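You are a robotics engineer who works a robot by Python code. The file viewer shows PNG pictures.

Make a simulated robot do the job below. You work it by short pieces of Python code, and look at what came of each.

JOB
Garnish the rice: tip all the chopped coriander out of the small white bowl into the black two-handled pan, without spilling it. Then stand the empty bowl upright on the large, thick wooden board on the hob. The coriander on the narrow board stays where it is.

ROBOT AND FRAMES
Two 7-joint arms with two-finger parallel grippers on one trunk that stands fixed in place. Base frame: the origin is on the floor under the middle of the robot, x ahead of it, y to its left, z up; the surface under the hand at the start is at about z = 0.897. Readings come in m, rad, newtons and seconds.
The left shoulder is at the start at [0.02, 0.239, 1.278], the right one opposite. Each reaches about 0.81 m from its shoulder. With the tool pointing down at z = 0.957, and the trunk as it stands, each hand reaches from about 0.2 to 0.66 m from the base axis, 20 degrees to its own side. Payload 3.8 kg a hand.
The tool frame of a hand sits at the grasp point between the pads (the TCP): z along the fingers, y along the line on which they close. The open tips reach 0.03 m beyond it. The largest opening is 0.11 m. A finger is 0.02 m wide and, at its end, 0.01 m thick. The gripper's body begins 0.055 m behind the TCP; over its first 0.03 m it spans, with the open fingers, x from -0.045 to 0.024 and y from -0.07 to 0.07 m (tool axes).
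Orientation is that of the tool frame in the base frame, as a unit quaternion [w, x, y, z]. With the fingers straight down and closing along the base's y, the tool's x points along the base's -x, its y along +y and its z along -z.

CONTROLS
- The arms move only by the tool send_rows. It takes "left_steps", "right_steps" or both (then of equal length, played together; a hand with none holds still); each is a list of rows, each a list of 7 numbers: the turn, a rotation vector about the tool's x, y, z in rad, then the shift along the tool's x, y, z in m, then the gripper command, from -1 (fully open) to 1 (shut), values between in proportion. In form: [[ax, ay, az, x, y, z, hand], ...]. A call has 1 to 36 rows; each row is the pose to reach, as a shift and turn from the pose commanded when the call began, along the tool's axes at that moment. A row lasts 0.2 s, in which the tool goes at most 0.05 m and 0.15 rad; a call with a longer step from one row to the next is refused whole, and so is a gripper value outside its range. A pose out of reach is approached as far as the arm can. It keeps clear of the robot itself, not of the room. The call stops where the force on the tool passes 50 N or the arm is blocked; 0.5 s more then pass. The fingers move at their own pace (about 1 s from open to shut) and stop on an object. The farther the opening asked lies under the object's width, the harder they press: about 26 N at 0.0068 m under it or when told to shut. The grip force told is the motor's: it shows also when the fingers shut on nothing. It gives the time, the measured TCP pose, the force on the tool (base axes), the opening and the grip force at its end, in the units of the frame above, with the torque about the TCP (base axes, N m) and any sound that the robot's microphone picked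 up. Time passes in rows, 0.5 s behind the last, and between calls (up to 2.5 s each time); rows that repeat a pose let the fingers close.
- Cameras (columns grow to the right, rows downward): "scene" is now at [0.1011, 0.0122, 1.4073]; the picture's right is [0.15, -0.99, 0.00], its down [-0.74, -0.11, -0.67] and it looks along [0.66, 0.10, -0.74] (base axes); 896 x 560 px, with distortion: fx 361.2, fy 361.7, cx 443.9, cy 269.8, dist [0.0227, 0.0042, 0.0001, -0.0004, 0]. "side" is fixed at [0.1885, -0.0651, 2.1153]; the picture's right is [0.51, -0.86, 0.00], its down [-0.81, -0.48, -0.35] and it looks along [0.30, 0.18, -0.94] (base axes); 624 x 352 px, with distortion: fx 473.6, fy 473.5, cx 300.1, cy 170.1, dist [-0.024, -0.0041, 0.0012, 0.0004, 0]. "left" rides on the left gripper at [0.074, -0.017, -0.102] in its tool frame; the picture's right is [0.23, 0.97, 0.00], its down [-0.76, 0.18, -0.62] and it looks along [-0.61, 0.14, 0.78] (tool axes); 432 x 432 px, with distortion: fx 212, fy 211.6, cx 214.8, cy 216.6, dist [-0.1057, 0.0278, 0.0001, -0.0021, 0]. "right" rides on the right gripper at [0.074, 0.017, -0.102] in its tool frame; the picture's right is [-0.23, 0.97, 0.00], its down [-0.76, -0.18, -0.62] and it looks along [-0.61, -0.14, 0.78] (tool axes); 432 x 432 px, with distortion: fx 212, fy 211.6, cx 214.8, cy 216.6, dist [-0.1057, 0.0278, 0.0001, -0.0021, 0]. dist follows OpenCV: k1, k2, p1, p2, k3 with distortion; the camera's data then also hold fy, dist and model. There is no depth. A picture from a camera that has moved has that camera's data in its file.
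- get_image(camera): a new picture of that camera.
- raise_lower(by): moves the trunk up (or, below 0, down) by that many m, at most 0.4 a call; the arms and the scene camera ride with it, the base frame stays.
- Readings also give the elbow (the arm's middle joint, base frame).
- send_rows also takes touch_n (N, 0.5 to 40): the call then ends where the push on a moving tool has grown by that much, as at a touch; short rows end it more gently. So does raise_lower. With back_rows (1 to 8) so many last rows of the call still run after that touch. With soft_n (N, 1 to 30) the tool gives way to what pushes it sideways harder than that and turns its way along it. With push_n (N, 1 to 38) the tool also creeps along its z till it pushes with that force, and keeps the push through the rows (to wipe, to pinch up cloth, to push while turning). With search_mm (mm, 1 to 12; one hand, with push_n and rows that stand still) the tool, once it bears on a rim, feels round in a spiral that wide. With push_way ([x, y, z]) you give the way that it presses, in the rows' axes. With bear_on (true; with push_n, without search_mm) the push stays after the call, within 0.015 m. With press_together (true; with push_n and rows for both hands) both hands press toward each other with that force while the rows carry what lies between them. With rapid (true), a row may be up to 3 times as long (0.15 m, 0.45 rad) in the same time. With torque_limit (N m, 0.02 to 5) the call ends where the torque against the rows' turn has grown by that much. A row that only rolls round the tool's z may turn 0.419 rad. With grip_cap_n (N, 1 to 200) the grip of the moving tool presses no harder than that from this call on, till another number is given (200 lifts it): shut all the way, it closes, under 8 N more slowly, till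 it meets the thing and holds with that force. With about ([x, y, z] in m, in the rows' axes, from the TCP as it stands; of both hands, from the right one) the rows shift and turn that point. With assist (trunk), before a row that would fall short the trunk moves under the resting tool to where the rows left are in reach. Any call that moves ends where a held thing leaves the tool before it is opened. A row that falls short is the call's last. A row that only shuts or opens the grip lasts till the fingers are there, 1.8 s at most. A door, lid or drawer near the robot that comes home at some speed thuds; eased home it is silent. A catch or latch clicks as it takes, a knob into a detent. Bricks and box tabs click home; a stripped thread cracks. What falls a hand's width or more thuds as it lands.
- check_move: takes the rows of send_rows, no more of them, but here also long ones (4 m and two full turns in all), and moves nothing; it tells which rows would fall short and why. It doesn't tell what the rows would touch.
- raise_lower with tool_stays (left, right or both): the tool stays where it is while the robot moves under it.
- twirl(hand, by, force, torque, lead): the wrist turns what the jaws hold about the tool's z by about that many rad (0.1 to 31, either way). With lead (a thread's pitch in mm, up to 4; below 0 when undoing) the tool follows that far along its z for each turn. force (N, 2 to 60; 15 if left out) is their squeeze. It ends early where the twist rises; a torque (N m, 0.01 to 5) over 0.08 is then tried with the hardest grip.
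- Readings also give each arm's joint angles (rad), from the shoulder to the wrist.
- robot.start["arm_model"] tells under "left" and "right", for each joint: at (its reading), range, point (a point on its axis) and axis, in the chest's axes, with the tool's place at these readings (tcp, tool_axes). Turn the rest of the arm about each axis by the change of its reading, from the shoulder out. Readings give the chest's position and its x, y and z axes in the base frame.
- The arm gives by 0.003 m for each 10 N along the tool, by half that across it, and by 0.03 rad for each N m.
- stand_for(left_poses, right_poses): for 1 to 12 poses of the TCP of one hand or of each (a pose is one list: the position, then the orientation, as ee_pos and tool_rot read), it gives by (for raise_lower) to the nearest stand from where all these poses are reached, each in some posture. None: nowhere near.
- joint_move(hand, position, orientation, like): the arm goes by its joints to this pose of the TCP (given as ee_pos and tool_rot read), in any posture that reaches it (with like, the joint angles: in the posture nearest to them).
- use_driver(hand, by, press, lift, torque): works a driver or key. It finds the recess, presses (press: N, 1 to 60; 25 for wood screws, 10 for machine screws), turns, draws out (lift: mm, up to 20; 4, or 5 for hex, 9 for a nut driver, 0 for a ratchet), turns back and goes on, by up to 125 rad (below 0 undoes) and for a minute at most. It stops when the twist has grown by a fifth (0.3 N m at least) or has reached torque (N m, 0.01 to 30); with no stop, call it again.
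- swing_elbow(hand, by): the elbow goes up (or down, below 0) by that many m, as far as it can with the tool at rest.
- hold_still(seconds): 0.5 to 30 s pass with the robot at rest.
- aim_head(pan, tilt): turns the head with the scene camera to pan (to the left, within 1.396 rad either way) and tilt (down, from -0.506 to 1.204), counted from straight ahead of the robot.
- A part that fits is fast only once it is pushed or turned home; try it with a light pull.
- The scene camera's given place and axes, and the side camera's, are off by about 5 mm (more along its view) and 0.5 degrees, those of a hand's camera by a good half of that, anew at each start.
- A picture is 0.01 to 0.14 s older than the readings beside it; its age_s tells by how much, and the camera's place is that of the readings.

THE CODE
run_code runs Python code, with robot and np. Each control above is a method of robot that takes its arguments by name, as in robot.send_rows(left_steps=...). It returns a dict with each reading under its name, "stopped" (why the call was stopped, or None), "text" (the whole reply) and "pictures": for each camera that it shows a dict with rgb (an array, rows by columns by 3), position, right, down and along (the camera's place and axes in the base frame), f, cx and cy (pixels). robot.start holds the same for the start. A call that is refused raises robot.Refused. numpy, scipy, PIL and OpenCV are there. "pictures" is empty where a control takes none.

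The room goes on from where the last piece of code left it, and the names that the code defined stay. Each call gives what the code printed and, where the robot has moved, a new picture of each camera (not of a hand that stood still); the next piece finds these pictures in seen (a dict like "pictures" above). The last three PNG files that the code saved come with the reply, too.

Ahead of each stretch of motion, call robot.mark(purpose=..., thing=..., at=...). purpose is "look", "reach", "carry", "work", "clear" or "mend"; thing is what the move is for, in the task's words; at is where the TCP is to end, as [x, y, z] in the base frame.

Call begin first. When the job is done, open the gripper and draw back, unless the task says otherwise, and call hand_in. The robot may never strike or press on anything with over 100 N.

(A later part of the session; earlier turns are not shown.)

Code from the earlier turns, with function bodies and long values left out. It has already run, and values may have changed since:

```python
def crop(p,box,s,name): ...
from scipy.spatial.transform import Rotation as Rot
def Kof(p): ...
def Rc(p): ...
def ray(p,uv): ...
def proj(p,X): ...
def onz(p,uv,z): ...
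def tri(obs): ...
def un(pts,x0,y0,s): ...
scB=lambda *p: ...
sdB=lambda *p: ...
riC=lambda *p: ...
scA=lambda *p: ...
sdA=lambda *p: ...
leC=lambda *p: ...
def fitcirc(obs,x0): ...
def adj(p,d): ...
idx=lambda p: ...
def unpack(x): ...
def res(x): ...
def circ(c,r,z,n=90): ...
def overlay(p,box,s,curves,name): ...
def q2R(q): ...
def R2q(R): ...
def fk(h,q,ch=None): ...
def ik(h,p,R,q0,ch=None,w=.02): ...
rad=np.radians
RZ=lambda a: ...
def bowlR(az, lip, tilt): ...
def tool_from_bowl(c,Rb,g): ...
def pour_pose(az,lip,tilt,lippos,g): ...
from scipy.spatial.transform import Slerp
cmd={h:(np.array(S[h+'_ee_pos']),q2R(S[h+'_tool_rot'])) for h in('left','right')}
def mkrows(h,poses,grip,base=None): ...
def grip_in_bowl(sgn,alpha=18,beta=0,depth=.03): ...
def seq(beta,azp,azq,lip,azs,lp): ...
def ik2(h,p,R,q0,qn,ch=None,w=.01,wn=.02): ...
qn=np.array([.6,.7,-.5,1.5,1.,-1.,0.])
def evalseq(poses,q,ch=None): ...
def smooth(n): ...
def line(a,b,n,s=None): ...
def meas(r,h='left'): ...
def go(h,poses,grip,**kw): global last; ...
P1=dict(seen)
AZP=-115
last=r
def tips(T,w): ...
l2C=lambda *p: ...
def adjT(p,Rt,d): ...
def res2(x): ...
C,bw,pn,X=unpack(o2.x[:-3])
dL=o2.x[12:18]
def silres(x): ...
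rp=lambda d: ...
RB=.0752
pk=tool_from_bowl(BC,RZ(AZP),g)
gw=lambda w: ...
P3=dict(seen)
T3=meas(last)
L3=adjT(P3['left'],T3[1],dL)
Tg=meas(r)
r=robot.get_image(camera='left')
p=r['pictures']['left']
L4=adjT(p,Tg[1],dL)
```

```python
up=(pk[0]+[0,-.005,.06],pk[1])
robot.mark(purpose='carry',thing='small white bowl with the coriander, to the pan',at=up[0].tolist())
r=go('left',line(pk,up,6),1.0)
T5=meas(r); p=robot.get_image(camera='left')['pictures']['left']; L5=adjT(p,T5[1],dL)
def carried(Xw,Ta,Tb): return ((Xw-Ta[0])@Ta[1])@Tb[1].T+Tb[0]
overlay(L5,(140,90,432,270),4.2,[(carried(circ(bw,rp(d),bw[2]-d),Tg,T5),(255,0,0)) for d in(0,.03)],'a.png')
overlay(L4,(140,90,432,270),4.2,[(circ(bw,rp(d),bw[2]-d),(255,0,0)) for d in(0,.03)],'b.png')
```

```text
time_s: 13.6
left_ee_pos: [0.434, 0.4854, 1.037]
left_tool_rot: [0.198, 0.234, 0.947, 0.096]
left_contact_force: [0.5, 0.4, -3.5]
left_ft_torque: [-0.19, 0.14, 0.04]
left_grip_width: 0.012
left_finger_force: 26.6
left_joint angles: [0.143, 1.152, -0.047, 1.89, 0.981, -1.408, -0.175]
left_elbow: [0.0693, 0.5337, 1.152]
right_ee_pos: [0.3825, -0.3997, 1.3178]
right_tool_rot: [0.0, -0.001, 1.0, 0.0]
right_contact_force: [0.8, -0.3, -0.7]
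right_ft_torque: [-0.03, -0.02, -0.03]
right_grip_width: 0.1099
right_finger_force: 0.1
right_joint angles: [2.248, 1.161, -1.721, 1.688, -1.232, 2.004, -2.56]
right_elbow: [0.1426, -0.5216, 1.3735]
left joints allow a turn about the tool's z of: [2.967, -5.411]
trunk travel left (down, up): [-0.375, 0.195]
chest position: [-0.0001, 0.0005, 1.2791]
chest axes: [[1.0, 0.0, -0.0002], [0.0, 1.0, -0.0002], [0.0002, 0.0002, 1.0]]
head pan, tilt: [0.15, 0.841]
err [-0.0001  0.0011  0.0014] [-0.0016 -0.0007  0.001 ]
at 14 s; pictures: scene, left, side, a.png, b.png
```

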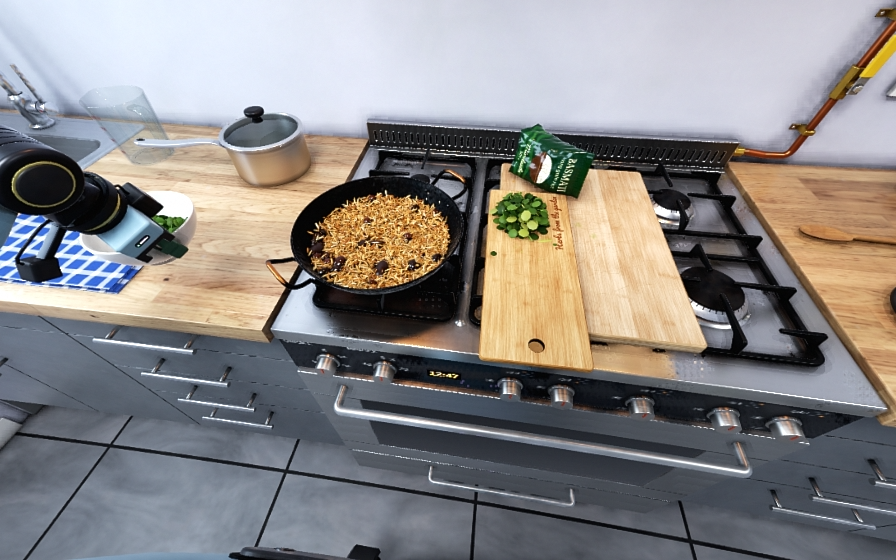

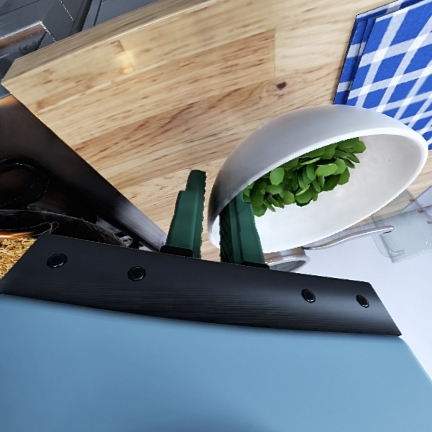

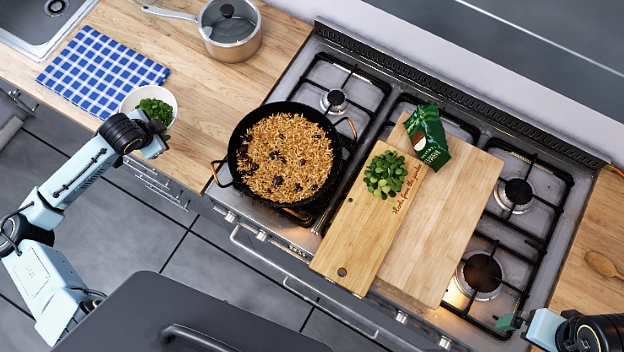

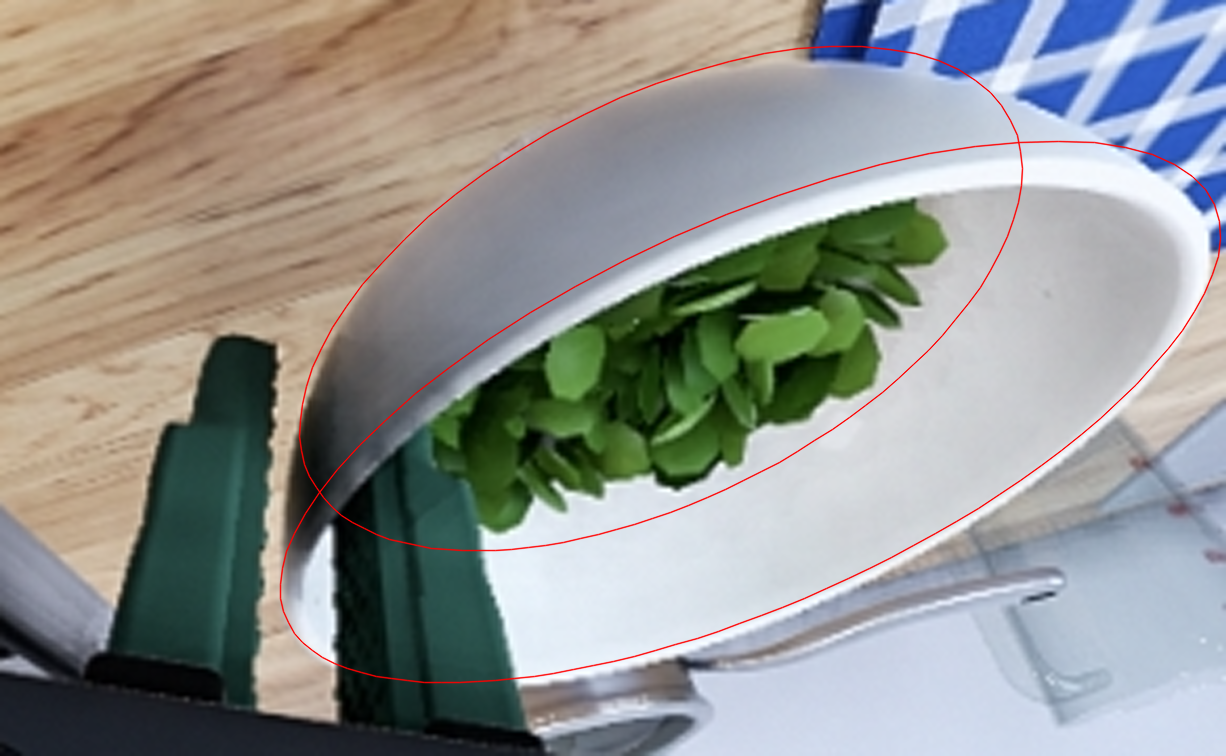

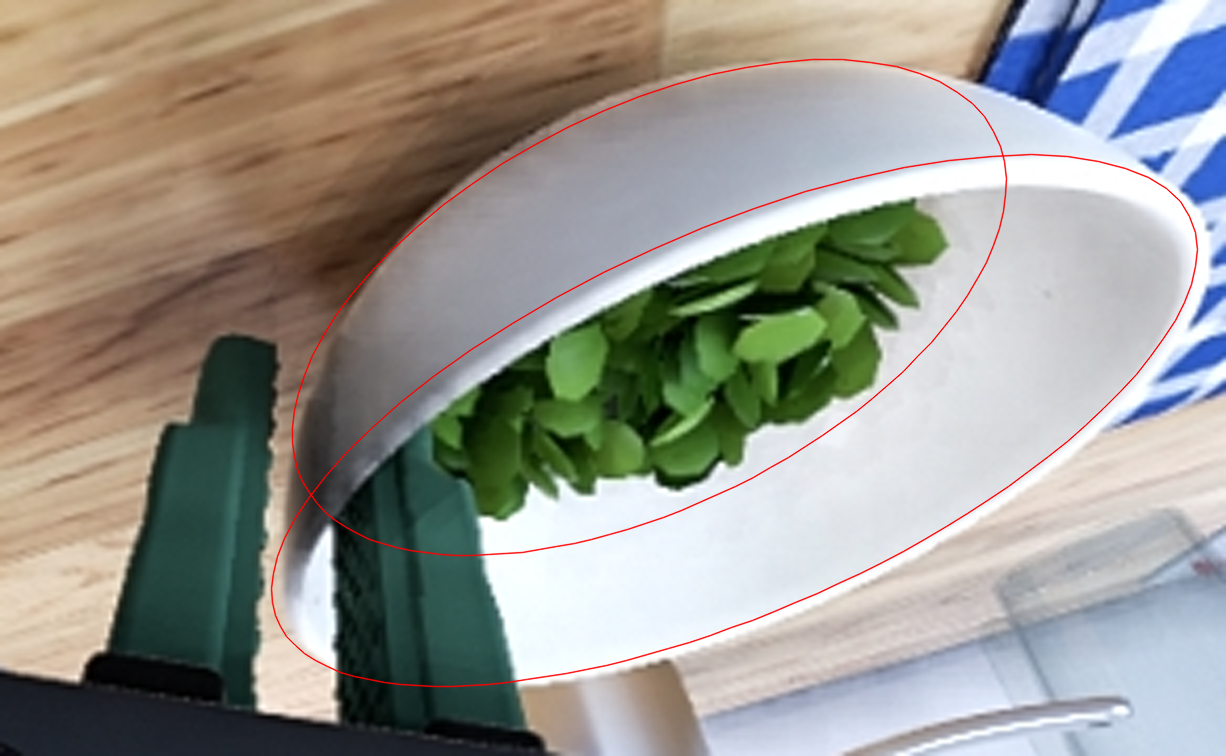

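```python
# bowl pose in the tool, as gripped
cB=np.array([bw[0],bw[1],.9775])+.002*np.array([np.cos(rad(65)),np.sin(rad(65)),0])
G=(RZ(AZP).T@(pk[0]-cB),RZ(AZP).T@pk[1])
PROF=np.array([(rp(d),d) for d in(0,.01,.02,.03,.04,.05,.06)]+[(.033,.079)])
def lowrel(t): return min((RB-r_)*np.sin(rad(t))-d*np.cos(rad(t)) for r_,d in PROF)
ss=lambda x:(lambda t:t*t*(3-2*t))(np.clip(x,0,1))
def bowl_of(T):
    Rb=T[1]@G[1].T; return T[0]-Rb@G[0],Rb
c0,Rb0=bowl_of(cmd['left']); lip0=c0+Rb0@[-RB,0,0]; low0=lip0[2]+lowrel(0); print(lip0,low0)
LIP=np.array([.560,.172]); AZQ=-90
A=[]
for t in np.arange(1,19)/18:
    u=ss((t-.04)/.96); az=AZP+(AZQ-AZP)*u; tl=42*ss((t-.45)/.55)
    low=low0+(1.035-low0)*np.sin(np.pi/2*min(1,t/.38))**1.3-.022*ss((t-.6)/.4)
    A.append(pour_pose(az,az+180,tl,np.r_[lip0[:2]+(LIP-lip0[:2])*u,low-lowrel(tl)],G))
def pourrow(tl): return pour_pose(AZQ,AZQ+180,tl,np.r_[LIP+[0,.008*ss((tl-80)/45)],1.013-.006*ss((tl-42)/30)+.008*ss((tl-105)/25)-lowrel(tl)],G)
B=[pourrow(t) for t in np.linspace(42,130,12)[1:]]
def steps(path,a=None):
    a=cmd['left'] if a is None else a; P=[a]+path
    return max(np.linalg.norm(x[0]-y[0]) for x,y in zip(P,P[1:])),max(Rot.from_matrix(x[1].T@y[1]).magnitude() for x,y in zip(P,P[1:]))
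body=np.array([[x,y,z] for x in(-.045,.024) for y in(-.07,.07) for z in(-.055,-.085)])
for T in A+B:
    c,Rb=bowl_of(T); lp=c+Rb@[-RB,0,0]; tl=np.degrees(np.arccos(np.clip(Rb[2,2],-1,1))); bd=body@T[1].T+T[0]
    print('tilt %3.0f'%tl,'lip',lp.round(3),'low %.3f'%(lp[2]+lowrel(tl)),'body',bd[bd[:,2].argmin()].round(3),'cam',(T[0]+T[1]@[.074,-.017,-.102]).round(2),'wrist',(T[0]-T[1][:,2]*.19).round(2))
print(steps(A)); print(robot.check_move(left_steps=mkrows('left',A+B,1))['text'])
```

```text
[0.502  0.6183 1.0375] 0.9585000000000001
tilt   0 lip [0.502 0.618 1.049] low 0.970 body [0.363 0.43  1.069] cam [0.32 0.5  1.11] wrist [0.35 0.47 1.22]
tilt   0 lip [0.503 0.611 1.064] low 0.985 body [0.365 0.422 1.085] cam [0.33 0.49 1.13] wrist [0.36 0.46 1.23]
tilt   0 lip [0.505 0.597 1.08 ] low 1.001 body [0.37  0.406 1.101] cam [0.33 0.47 1.14] wrist [0.36 0.44 1.25]
tilt   0 lip [0.508 0.576 1.094] low 1.015 body [0.376 0.382 1.115] cam [0.33 0.45 1.16] wrist [0.37 0.42 1.26]
tilt   0 lip [0.511 0.55  1.105] low 1.026 body [0.385 0.352 1.126] cam [0.34 0.42 1.17] wrist [0.37 0.39 1.28]
tilt   0 lip [0.515 0.519 1.112] low 1.033 body [0.395 0.318 1.133] cam [0.35 0.38 1.17] wrist [0.38 0.35 1.28]
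tilt   0 lip [0.519 0.484 1.114] low 1.035 body [0.406 0.279 1.135] cam [0.36 0.34 1.18] wrist [0.39 0.32 1.28]
tilt   0 lip [0.524 0.447 1.114] low 1.035 body [0.419 0.239 1.135] cam [0.37 0.3  1.18] wrist [0.4  0.27 1.28]
tilt   1 lip [0.529 0.409 1.113] low 1.035 body [0.432 0.197 1.138] cam [0.38 0.25 1.18] wrist [0.42 0.23 1.29]
tilt   4 lip [0.534 0.37  1.111] low 1.035 body [0.445 0.156 1.148] cam [0.39 0.21 1.19] wrist [0.43 0.2  1.29]
tilt   9 lip [0.539 0.332 1.107] low 1.035 body [0.458 0.119 1.162] cam [0.4  0.18 1.2 ] wrist [0.44 0.17 1.3 ]
tilt  14 lip [0.544 0.296 1.099] low 1.033 body [0.472 0.086 1.176] cam [0.42 0.15 1.2 ] wrist [0.46 0.15 1.31]
tilt  21 lip [0.548 0.262 1.089] low 1.030 body [0.496 0.199 1.178] cam [0.43 0.12 1.21] wrist [0.47 0.14 1.32]
tilt  27 lip [0.552 0.233 1.077] low 1.026 body [0.502 0.178 1.173] cam [0.43 0.1  1.22] wrist [0.48 0.14 1.32]
tilt  33 lip [0.555 0.208 1.065] low 1.021 body [0.507 0.162 1.166] cam [0.44 0.09 1.22] wrist [0.48 0.13 1.32]
tilt  38 lip [0.558 0.189 1.054] low 1.017 body [0.511 0.15  1.159] cam [0.45 0.08 1.22] wrist [0.49 0.14 1.31]
tilt  41 lip [0.559 0.176 1.046] low 1.014 body [0.513 0.143 1.153] cam [0.45 0.08 1.21] wrist [0.49 0.14 1.31]
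tilt  42 lip [0.56  0.172 1.043] low 1.013 body [0.514 0.141 1.151] cam [0.45 0.07 1.21] wrist [0.49 0.14 1.3 ]
tilt  50 lip [0.56  0.172 1.03 ] low 1.012 body [0.514 0.156 1.141] cam [0.45 0.1  1.21] wrist [0.49 0.17 1.29]
tilt  58 lip [0.56  0.172 1.018] low 1.010 body [0.514 0.172 1.13 ] cam [0.45 0.13 1.21] wrist [0.49 0.21 1.28]
tilt  66 lip [0.56  0.172 1.012] low 1.008 body [0.514 0.187 1.122] cam [0.45 0.15 1.21] wrist [0.49 0.25 1.26]
tilt  74 lip [0.56  0.172 1.008] low 1.007 body [0.514 0.203 1.115] cam [0.45 0.18 1.2 ] wrist [0.49 0.28 1.25]
tilt  82 lip [0.56  0.172 1.007] low 1.007 body [0.514 0.217 1.109] cam [0.45 0.21 1.2 ] wrist [0.49 0.31 1.23]
tilt  90 lip [0.56  0.173 1.007] low 1.007 body [0.514 0.232 1.102] cam [0.45 0.23 1.19] wrist [0.49 0.34 1.21]
tilt  98 lip [0.56  0.175 1.007] low 1.007 body [0.514 0.247 1.093] cam [0.45 0.26 1.18] wrist [0.49 0.37 1.18]
tilt 106 lip [0.56  0.177 1.007] low 1.007 body [0.568 0.312 1.082] cam [0.45 0.29 1.17] wrist [0.49 0.4  1.15]
tilt 114 lip [0.56  0.179 1.009] low 1.009 body [0.568 0.323 1.065] cam [0.45 0.31 1.15] wrist [0.49 0.41 1.12]
tilt 122 lip [0.56  0.18  1.013] low 1.013 body [0.568 0.33  1.048] cam [0.45 0.33 1.14] wrist [0.49 0.43 1.09]
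tilt 130 lip [0.56  0.18  1.015] low 1.015 body [0.568 0.334 1.028] cam [0.45 0.35 1.12] wrist [0.49 0.44 1.06]
(np.float64(0.04158296404597777), 0.11413642515256006)
every row is in reach
at 17 s; pictures: scene, side
```

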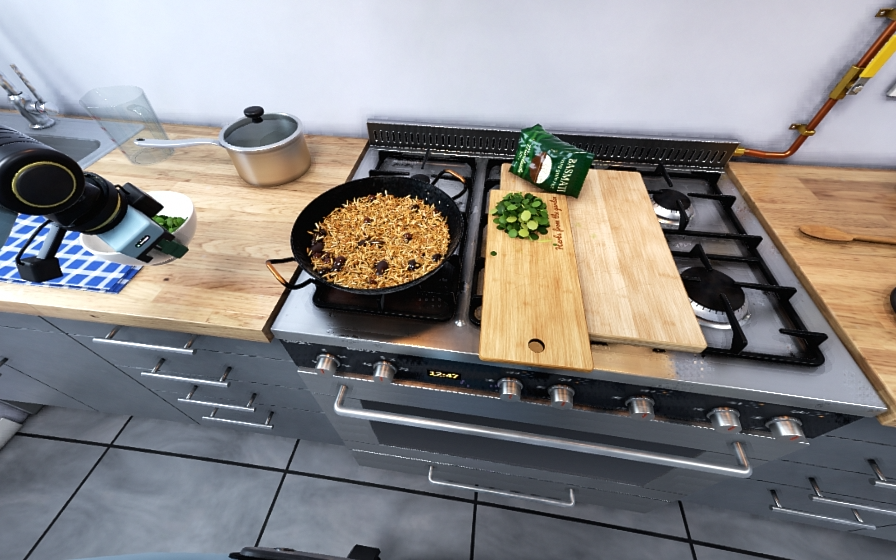

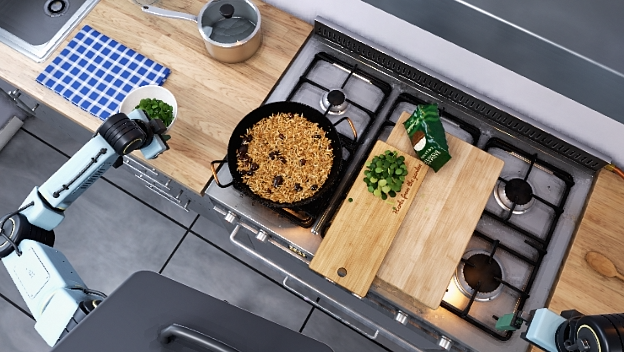

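```python
robot.mark(purpose='carry',thing='small white bowl with the coriander, over the black pan',at=A[-1][0].tolist())
r=go('left',A,1.0)
```

```text
time_s: 21.7
left_ee_pos: [0.5552, 0.0596, 1.1398]
left_tool_rot: [0.17, -0.039, 0.96, -0.22]
left_contact_force: [0.4, 0.5, -3.1]
left_ft_torque: [-0.08, 0.05, 0.03]
left_grip_width: 0.012
left_finger_force: 25.7
left_joint angles: [1.157, 0.384, -0.876, 1.573, 1.101, -1.497, 1.014]
left_elbow: [0.3091, 0.3412, 1.1736]
right_ee_pos: [0.3826, -0.3999, 1.3176]
right_tool_rot: [0.0, -0.001, 1.0, 0.0]
right_contact_force: [0.3, 0.6, 1.1]
right_ft_torque: [0.01, 0.0, -0.01]
right_grip_width: 0.1099
right_finger_force: 0.1
right_joint angles: [2.25, 1.161, -1.719, 1.686, -1.232, 2.005, -2.56]
right_elbow: [0.1418, -0.5221, 1.3749]
left joints allow a turn about the tool's z of: [4.014, -2.618]
trunk travel left (down, up): [-0.375, 0.195]
chest position: [-0.0001, 0.0011, 1.2777]
chest axes: [[1.0, 0.0, -0.0003], [0.0, 1.0, -0.0001], [0.0003, 0.0001, 1.0]]
head pan, tilt: [0.15, 0.841]
err [ 0.0002  0.0005 -0.0027] [ 0.0033 -0.0013  0.0007]
at 22 s; pictures: scene, left, side
```

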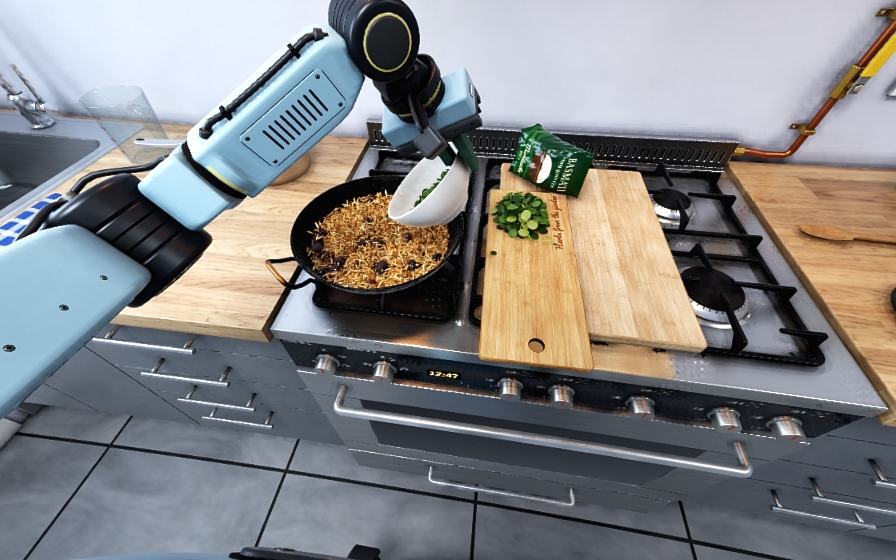

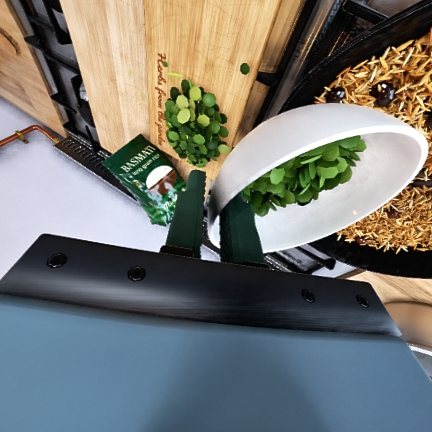

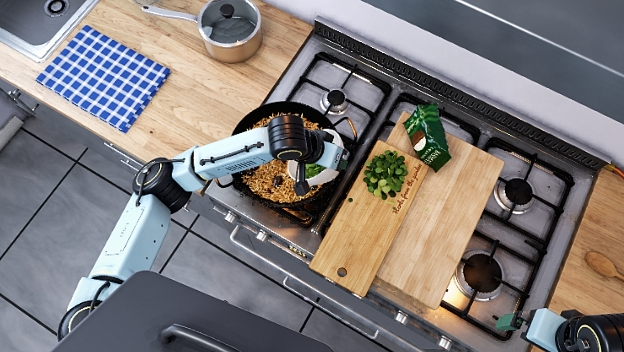

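```python
n=26; t=np.arange(1,n+1)/n
tl=42+(128-42)*(.45*ss(t)+.55*t)
B=[pourrow(x) for x in tl]
print(steps(B)); c=robot.check_move(left_steps=mkrows('left',B,1))['text']; print(c)
if 'short' not in c:
    robot.mark(purpose='work',thing='tip the coriander out of the bowl into the black pan',at=B[-1][0].tolist())
    r=go('left',B,1.0)
```

```text
(np.float64(0.01133443697168179), 0.07064253910074836)
every row is in reach
time_s: 27.8
left_ee_pos: [0.5547, 0.2708, 1.1338]
left_tool_rot: [-0.098, 0.143, -0.551, 0.816]
left_contact_force: [0.3, 0.7, -3.2]
left_ft_torque: [0.24, 0.01, -0.02]
left_grip_width: 0.012
left_finger_force: 26.1
left_joint angles: [0.552, 0.424, 0.019, 1.152, 2.255, -1.337, 0.232]
left_elbow: [0.1976, 0.3742, 1.0449]
right_ee_pos: [0.3826, -0.3999, 1.3177]
right_tool_rot: [0.0, -0.001, 1.0, 0.0]
right_contact_force: [-0.9, -0.4, -0.1]
right_ft_torque: [0.02, 0.01, 0.03]
right_grip_width: 0.1099
right_finger_force: 0.0
right_joint angles: [2.25, 1.159, -1.719, 1.684, -1.23, 2.007, -2.56]
right_elbow: [0.1418, -0.5221, 1.3749]
left joints allow a turn about the tool's z of: [3.316, -2.967]
trunk travel left (down, up): [-0.375, 0.195]
chest position: [0.0004, -0.0005, 1.2778]
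chest axes: [[1.0, 0.0, -0.0003], [0.0, 1.0, -0.0001], [0.0003, 0.0001, 1.0]]
head pan, tilt: [0.15, 0.841]
err [-0.0003 -0.0001 -0.0005] [ 0.0015 -0.0024  0.0004]
at 28 s; pictures: scene, left, side
```

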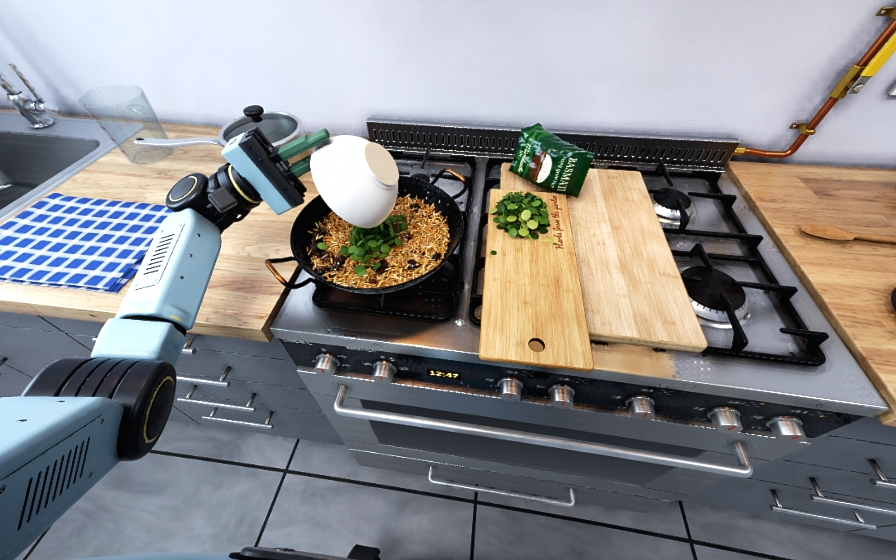

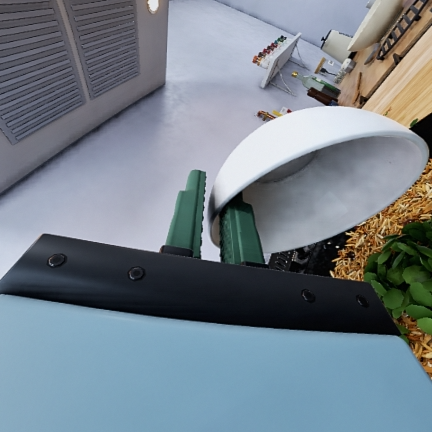

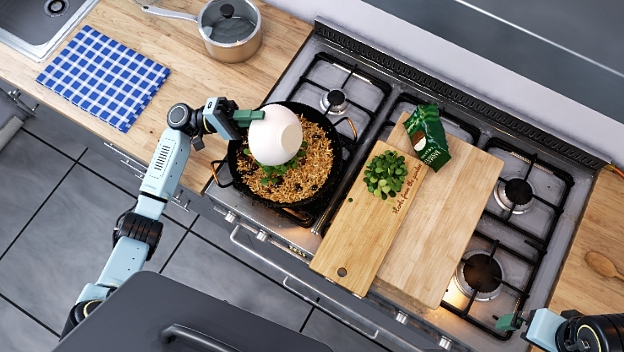

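```python
P6=dict(seen)
crop(P6['left'],(180,90,432,350),4.5,'a.png')
crop(P6['scene'],(240,100,500,350),4.5,'b.png')
crop(P6['side'],(180,70,380,250),6,'c.png')
```

```text
at 28 s; pictures: a.png, b.png, c.png
```

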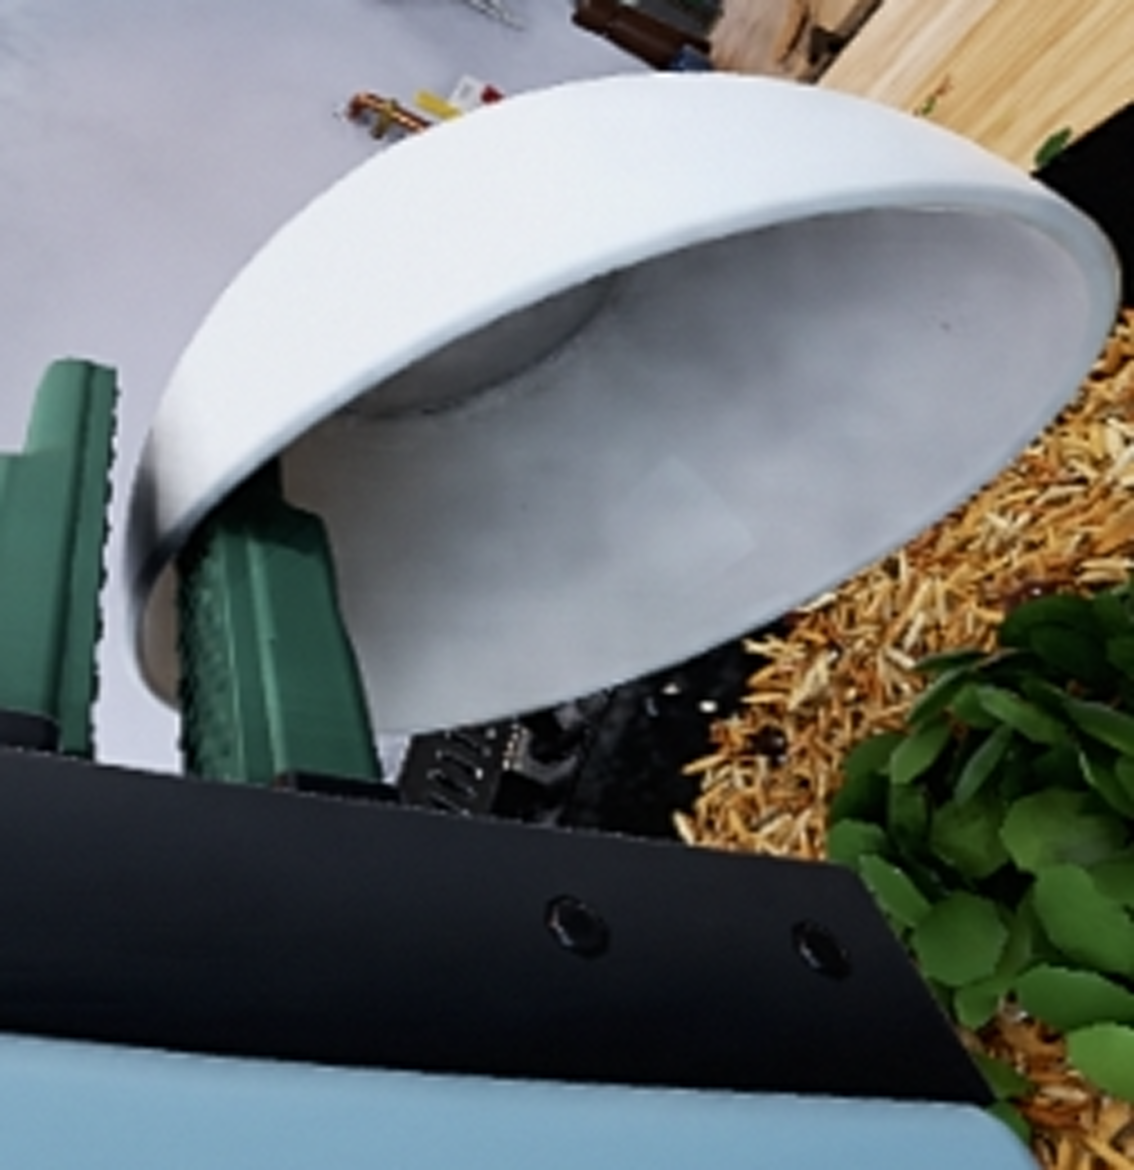

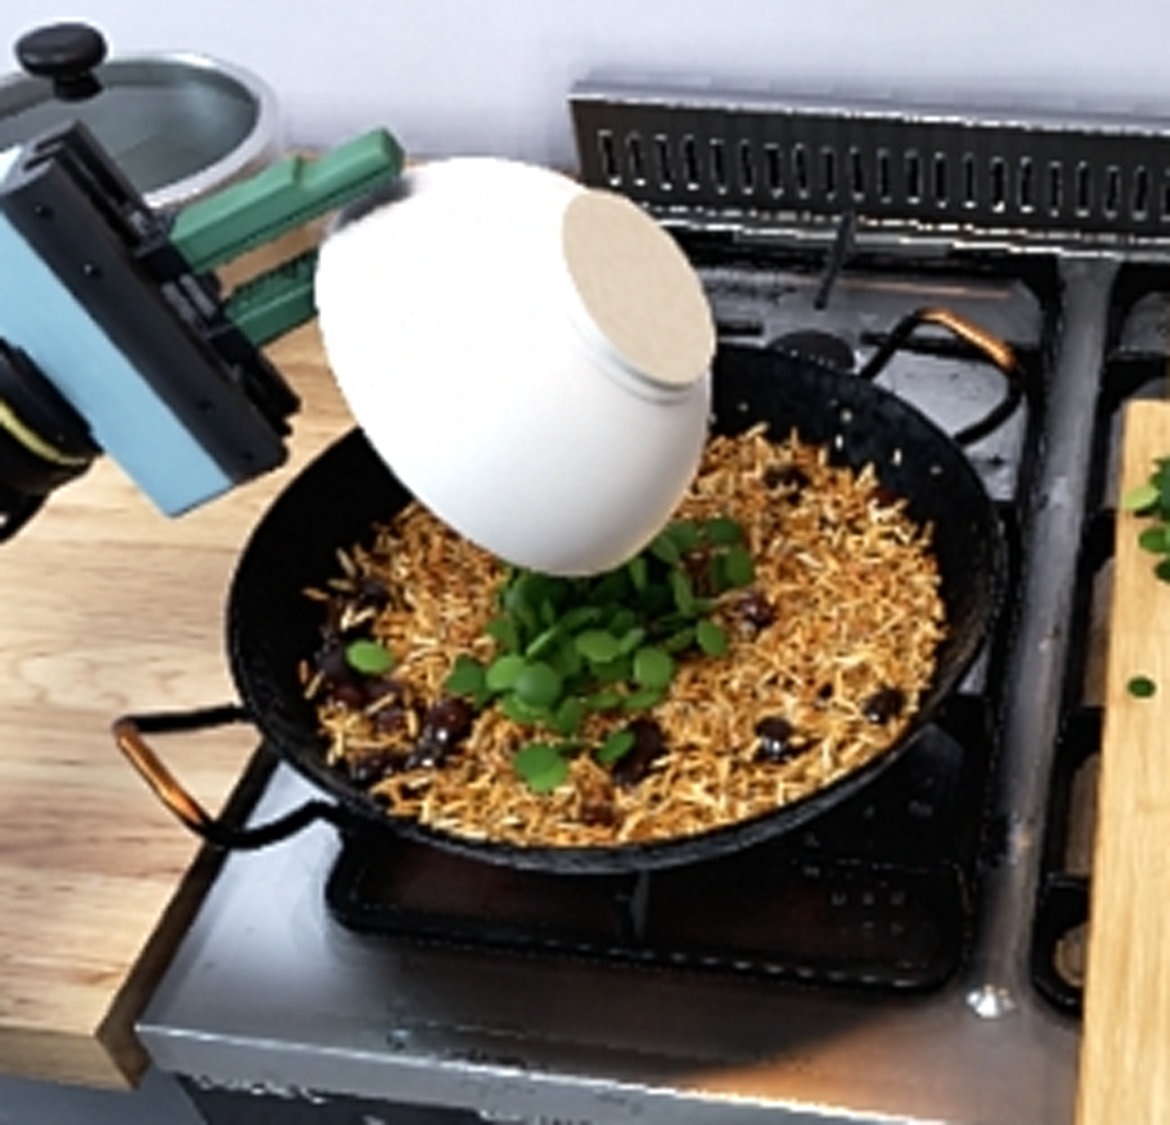

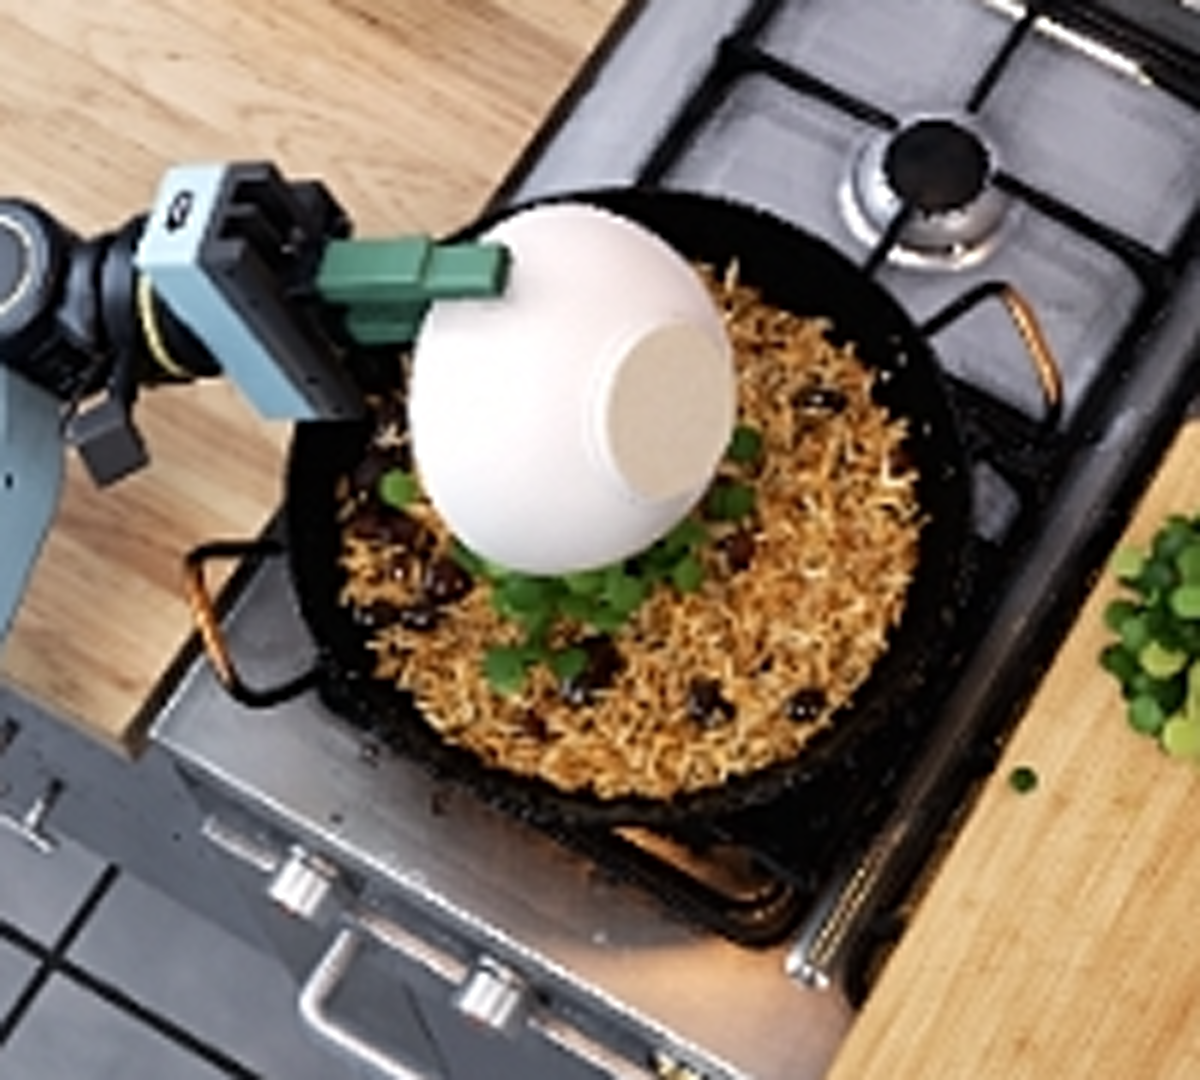

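```python
r1=adjT(P1['right'],q2R([0,-.001,1,.001]),np.zeros(6)); r1C=lambda *p:un(p,230,20,5); s1B=lambda *p:un(p,290,90,4.5)
print('bigFR',tri([(r1,r1C((166,432))),(C[3],riC((80,378))),(C[0],scB((1189,664))),(C[1],s1B((660,990)))]))
print('narrowFR',tri([(r1,r1C((585,165))),(C[3],riC((254,198))),(C[0],scB((893,724))),(C[1],s1B((335,935)))]))
print('hole',tri([(r1,r1C((780,207))),(C[3],riC((394,212))),(C[0],scB((745,662))),(C[1],s1B((235,820)))]))
ZB=.960; AZS=-200; PLc=np.array([.51,-.224,ZB+.079])
place=tool_from_bowl(PLc,RZ(AZS),G); hover=(place[0]+[0,0,.02],place[1]); print(place)
cloud=np.vstack([circ([0,0],r_,-d,36) for r_,d in PROF])
ca,Ra=bowl_of(cmd['left']); cb=PLc+[0,0,.02]
sl=Slerp([0,1],Rot.from_matrix([Ra,RZ(AZS)]))
def prof_t(n,acc=.22):
    t=(np.arange(n*20)+.5)/(n*20); v=ss(t/acc)*ss((1-t)/acc); s=np.cumsum(v)/v.sum(); return s[19::20]
D=[]
for u in prof_t(30):
    Rb=sl(min(1,u/.96)).as_matrix(); w=np.sin(np.pi/2*min(1,u/.97))*.3+.7*min(1,u/.97)
    xy=ca[:2]+(cb[:2]-ca[:2])*w
    low=1.012+.022*ss(u/.25)+(ZB+.02-1.034)*ss((u-.62)/.38)
    c=np.r_[xy,low-(cloud@Rb.T)[:,2].min()]
    D.append(tool_from_bowl(c,Rb,G))
q=np.array(last['left_joint angles'])
for T in D:
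    c,Rb=bowl_of(T); W=cloud@Rb.T+c; bd=body@T[1].T+T[0]; q,e,er=ik2('left',*T,q,qn)
    print('tilt %3.0f'%np.degrees(np.arccos(np.clip(Rb[2,2],-1,1))),'tcp',T[0].round(3),'low',W[W[:,2].argmin()].round(3),'body %.3f'%bd[:,2].min(),'cam',(T[0]+T[1]@[.074,-.017,-.102]).round(2),q.round(2),'%.3f'%e)
back=(place[0]-place[1][:,2]*.06+[0,0,.06],place[1])
print(steps(D)); print(robot.check_move(left_steps=mkrows('left',D+[(place[0]-[0,0,.012],place[1]),back],1))['text'])
overlay(C[0],(440,140,760,380),3.5,[(circ(PLc,.034,ZB),(255,0,0)),(circ(PLc,RB,ZB),(0,0,255))],'a.png')
```

```text
bigFR (array([ 0.414 , -0.3056,  0.9594]), [array([1.2, 1.5]), array([-0.6, -0.2]), array([0.3, 2.4]), array([ 0.5, -0. ])])
narrowFR (array([ 0.3516, -0.1452,  0.9645]), [array([1.3, 1.9]), array([-0.2,  0.1]), array([0.6, 2.9]), array([0.3, 0.2])])
hole (array([ 0.3775, -0.0716,  0.9656]), [array([0.9, 1.2]), array([ 0.1, -0.3]), array([0.3, 1.7]), array([0.5, 0.1])])
(array([ 0.4413, -0.1937,  1.0371]), array([[ 0.41  ,  0.9033,  0.1264],
       [ 0.8508, -0.3288, -0.41  ],
       [-0.3288,  0.2756, -0.9033]]))
tilt 128 tcp [0.555 0.27  1.131] low [0.553 0.18  1.012] body 1.031 cam [0.45 0.34 1.12] [ 0.56  0.31  0.2   1.15  2.06 -1.44  0.3 ] 0.000
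tilt 127 tcp [0.554 0.267 1.132] low [0.553 0.177 1.012] body 1.032 cam [0.45 0.34 1.12] [ 0.56  0.3   0.2   1.16  2.06 -1.44  0.29] 0.000
tilt 126 tcp [0.552 0.258 1.134] low [0.554 0.171 1.012] body 1.036 cam [0.45 0.33 1.12] [ 0.57  0.3   0.17  1.17  2.06 -1.45  0.27] 0.000
tilt 124 tcp [0.549 0.244 1.138] low [0.554 0.161 1.014] body 1.044 cam [0.45 0.32 1.12] [ 0.57  0.31  0.14  1.19  2.06 -1.45  0.23] 0.000
tilt 121 tcp [0.544 0.223 1.145] low [0.542 0.148 1.017] body 1.051 cam [0.45 0.3  1.13] [ 0.58  0.31  0.08  1.22  2.07 -1.45  0.18] 0.000
tilt 117 tcp [0.538 0.199 1.154] low [0.544 0.131 1.022] body 1.061 cam [0.45 0.28 1.13] [ 0.6   0.31  0.02  1.26  2.06 -1.45  0.13] 0.000
tilt 112 tcp [0.531 0.173 1.162] low [0.546 0.113 1.027] body 1.072 cam [0.45 0.26 1.14] [ 0.62  0.32 -0.06  1.3   2.06 -1.44  0.08] 0.000
tilt 107 tcp [0.524 0.147 1.169] low [0.536 0.1   1.032] body 1.083 cam [0.44 0.24 1.14] [ 0.65  0.32 -0.13  1.34  2.05 -1.43  0.03] 0.000
tilt 101 tcp [0.517 0.121 1.172] low [0.539 0.082 1.034] body 1.091 cam [0.44 0.22 1.15] [ 0.69  0.33 -0.21  1.36  2.03 -1.42 -0.03] 0.000
tilt  96 tcp [0.51  0.096 1.172] low [0.543 0.064 1.034] body 1.097 cam [0.44 0.2  1.15] [ 0.72  0.33 -0.29  1.38  2.01 -1.41 -0.09] 0.000
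tilt  90 tcp [0.503 0.072 1.17 ] low [0.535 0.054 1.034] body 1.102 cam [0.44 0.18 1.15] [ 0.76  0.33 -0.37  1.4   1.99 -1.4  -0.15] 0.000
tilt  84 tcp [0.496 0.048 1.168] low [0.54  0.037 1.034] body 1.105 cam [0.44 0.16 1.15] [ 0.8   0.33 -0.45  1.41  1.96 -1.39 -0.2 ] 0.000
tilt  78 tcp [0.489 0.025 1.164] low [0.545 0.02  1.034] body 1.108 cam [0.44 0.14 1.14] [ 0.84  0.32 -0.53  1.43  1.92 -1.37 -0.25] 0.000
tilt  72 tcp [0.482 0.003 1.16 ] low [ 0.537 -0.013  1.034] body 1.112 cam [0.44 0.12 1.14] [ 0.89  0.31 -0.61  1.44  1.88 -1.36 -0.29] 0.000
tilt  66 tcp [ 0.476 -0.019  1.156] low [ 0.534 -0.038  1.034] body 1.117 cam [0.44 0.1  1.14] [ 0.93  0.29 -0.69  1.44  1.84 -1.34 -0.33] 0.000
tilt  60 tcp [ 0.47  -0.039  1.151] low [ 0.529 -0.046  1.034] body 1.121 cam [0.44 0.08 1.15] [ 0.98  0.27 -0.77  1.44  1.79 -1.33 -0.36] 0.000
tilt  54 tcp [ 0.465 -0.059  1.147] low [ 0.495 -0.105  1.034] body 1.127 cam [0.44 0.07 1.15] [ 1.04  0.25 -0.84  1.44  1.75 -1.32 -0.39] 0.000
tilt  48 tcp [ 0.46  -0.078  1.147] low [ 0.498 -0.118  1.034] body 1.137 cam [0.45 0.05 1.15] [ 1.1   0.22 -0.91  1.44  1.71 -1.31 -0.41] 0.000
tilt  42 tcp [ 0.456 -0.096  1.143] low [ 0.502 -0.131  1.031] body 1.143 cam [0.45 0.03 1.16] [ 1.15  0.19 -0.99  1.43  1.66 -1.29 -0.43] 0.000
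tilt  36 tcp [ 0.452 -0.112  1.135] low [ 0.507 -0.143  1.026] body 1.145 cam [0.45 0.01 1.16] [ 1.2   0.15 -1.06  1.42  1.61 -1.28 -0.46] 0.000
tilt  30 tcp [ 0.449 -0.128  1.124] low [ 0.512 -0.155  1.018] body 1.144 cam [ 0.45 -0.    1.15] [ 1.24  0.11 -1.13  1.41  1.56 -1.27 -0.48] 0.000
tilt  23 tcp [ 0.446 -0.143  1.111] low [ 0.517 -0.166  1.009] body 1.139 cam [ 0.45 -0.02  1.15] [ 1.27  0.07 -1.2   1.39  1.51 -1.25 -0.51] 0.000
tilt  17 tcp [ 0.444 -0.157  1.096] low [ 0.519 -0.172  1.   ] body 1.123 cam [ 0.45 -0.04  1.14] [ 1.3   0.03 -1.28  1.36  1.45 -1.23 -0.53] 0.000
tilt  11 tcp [ 0.443 -0.17   1.082] low [ 0.526 -0.183  0.992] body 1.107 cam [ 0.44 -0.05  1.13] [ 1.33 -0.02 -1.34  1.34  1.39 -1.22 -0.55] 0.000
tilt   5 tcp [ 0.442 -0.181  1.069] low [ 0.531 -0.192  0.986] body 1.093 cam [ 0.44 -0.07  1.13] [ 1.34 -0.07 -1.4   1.31  1.33 -1.21 -0.57] 0.000
tilt   1 tcp [ 0.442 -0.189  1.06 ] low [ 0.536 -0.2    0.982] body 1.082 cam [ 0.44 -0.08  1.12] [ 1.35 -0.11 -1.44  1.29  1.28 -1.21 -0.59] 0.000
tilt   0 tcp [ 0.441 -0.194  1.058] low [ 0.479 -0.213  0.98 ] body 1.080 cam [ 0.44 -0.08  1.12] [ 1.35 -0.12 -1.45  1.27  1.28 -1.21 -0.59] 0.000
tilt   0 tcp [ 0.441 -0.194  1.057] low [ 0.479 -0.213  0.98 ] body 1.080 cam [ 0.44 -0.08  1.12] [ 1.35 -0.12 -1.45  1.27  1.27 -1.2  -0.59] 0.000
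tilt   0 tcp [ 0.441 -0.194  1.057] low [ 0.479 -0.213  0.98 ] body 1.080 cam [ 0.44 -0.08  1.12] [ 1.35 -0.12 -1.45  1.27  1.27 -1.2  -0.59] 0.000
tilt   0 tcp [ 0.441 -0.194  1.057] low [ 0.479 -0.213  0.98 ] body 1.080 cam [ 0.44 -0.08  1.12] [ 1.35 -0.12 -1.45  1.27  1.27 -1.2  -0.59] 0.000
(np.float64(0.02836275544542608), 0.11722126254502716)
every row is in reach
at 28 s; pictures: scene, side, a.png
```

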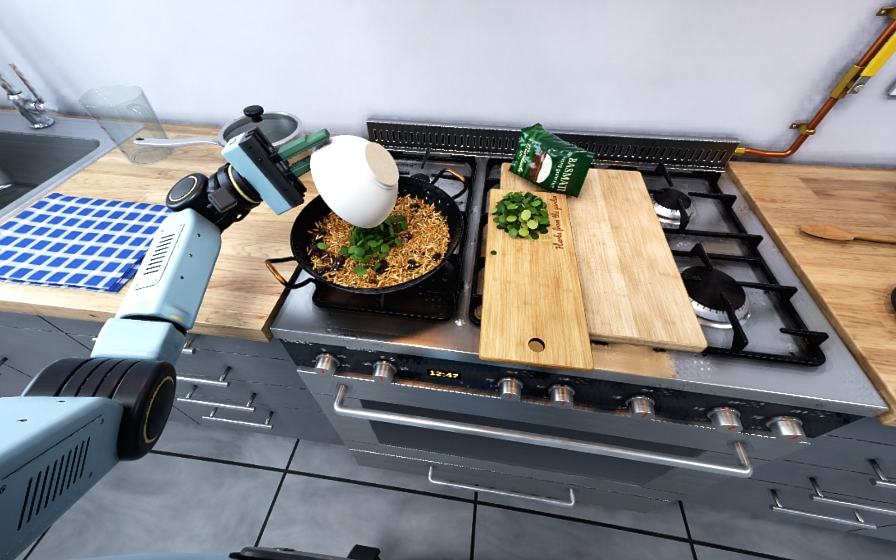

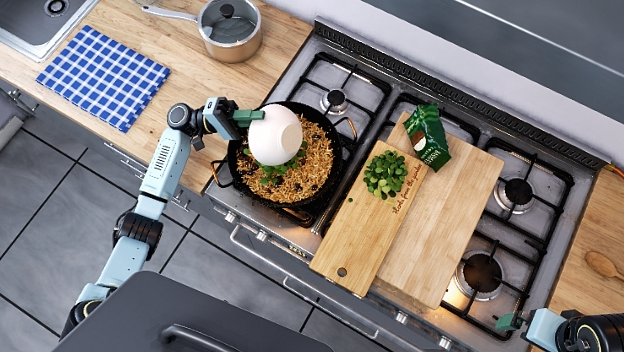

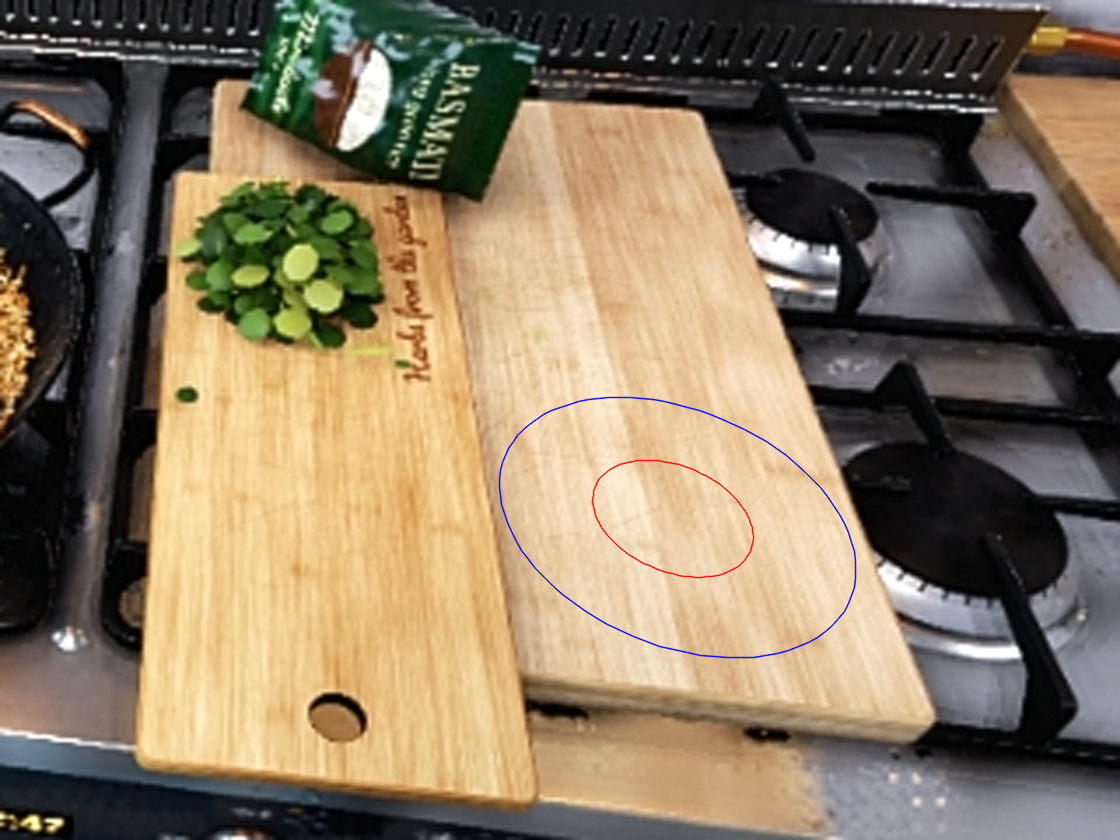

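```python
D2=D[1:27]+[D[-1]]; print(steps(D2))
robot.mark(purpose='carry',thing='empty bowl, to the large thick wooden board',at=place[0].tolist())
r=go('left',D2,1.0)
P7={k:robot.get_image(camera=k)['pictures'][k] for k in('scene','side','left','right')}
crop(P7['scene'],(490,170,760,380),4.2,'a.png')
crop(P7['side'],(340,170,500,320),7,'b.png')
crop(P7['right'],(230,40,432,260),5,'c.png')
```

```text
(np.float64(0.02836275544542608), 0.11722126254502716)
time_s: 33.6
left_ee_pos: [0.4424, -0.1943, 1.0573]
left_tool_rot: [0.211, 0.812, 0.54, -0.064]
left_contact_force: [0.0, 0.3, -3.6]
left_ft_torque: [0.09, 0.25, 0.0]
left_grip_width: 0.012
left_finger_force: 25.9
left_joint angles: [1.155, -0.178, -1.182, 1.262, 1.019, -1.403, -0.689]
left_elbow: [0.3069, 0.1553, 1.1646]
right_ee_pos: [0.3825, -0.4001, 1.3176]
right_tool_rot: [0.0, -0.001, 1.0, 0.0]
right_contact_force: [0.2, -0.2, 0.1]
right_ft_torque: [-0.02, -0.03, -0.01]
right_grip_width: 0.1099
right_finger_force: 0.0
right_joint angles: [2.25, 1.159, -1.719, 1.684, -1.232, 2.007, -2.56]
right_elbow: [0.1418, -0.5221, 1.3749]
left joints allow a turn about the tool's z of: [2.443, -2.269]
trunk travel left (down, up): [-0.375, 0.195]
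chest position: [0.0016, 0.0006, 1.2786]
chest axes: [[1.0, 0.0, -0.0002], [0.0, 1.0, 0.0001], [0.0002, -0.0001, 1.0]]
head pan, tilt: [0.15, 0.841]
err [ 0.0011 -0.0006  0.0002] [-0.0023  0.003   0.0007]
at 34 s; pictures: scene, left, side, a.png, b.png, c.png
```

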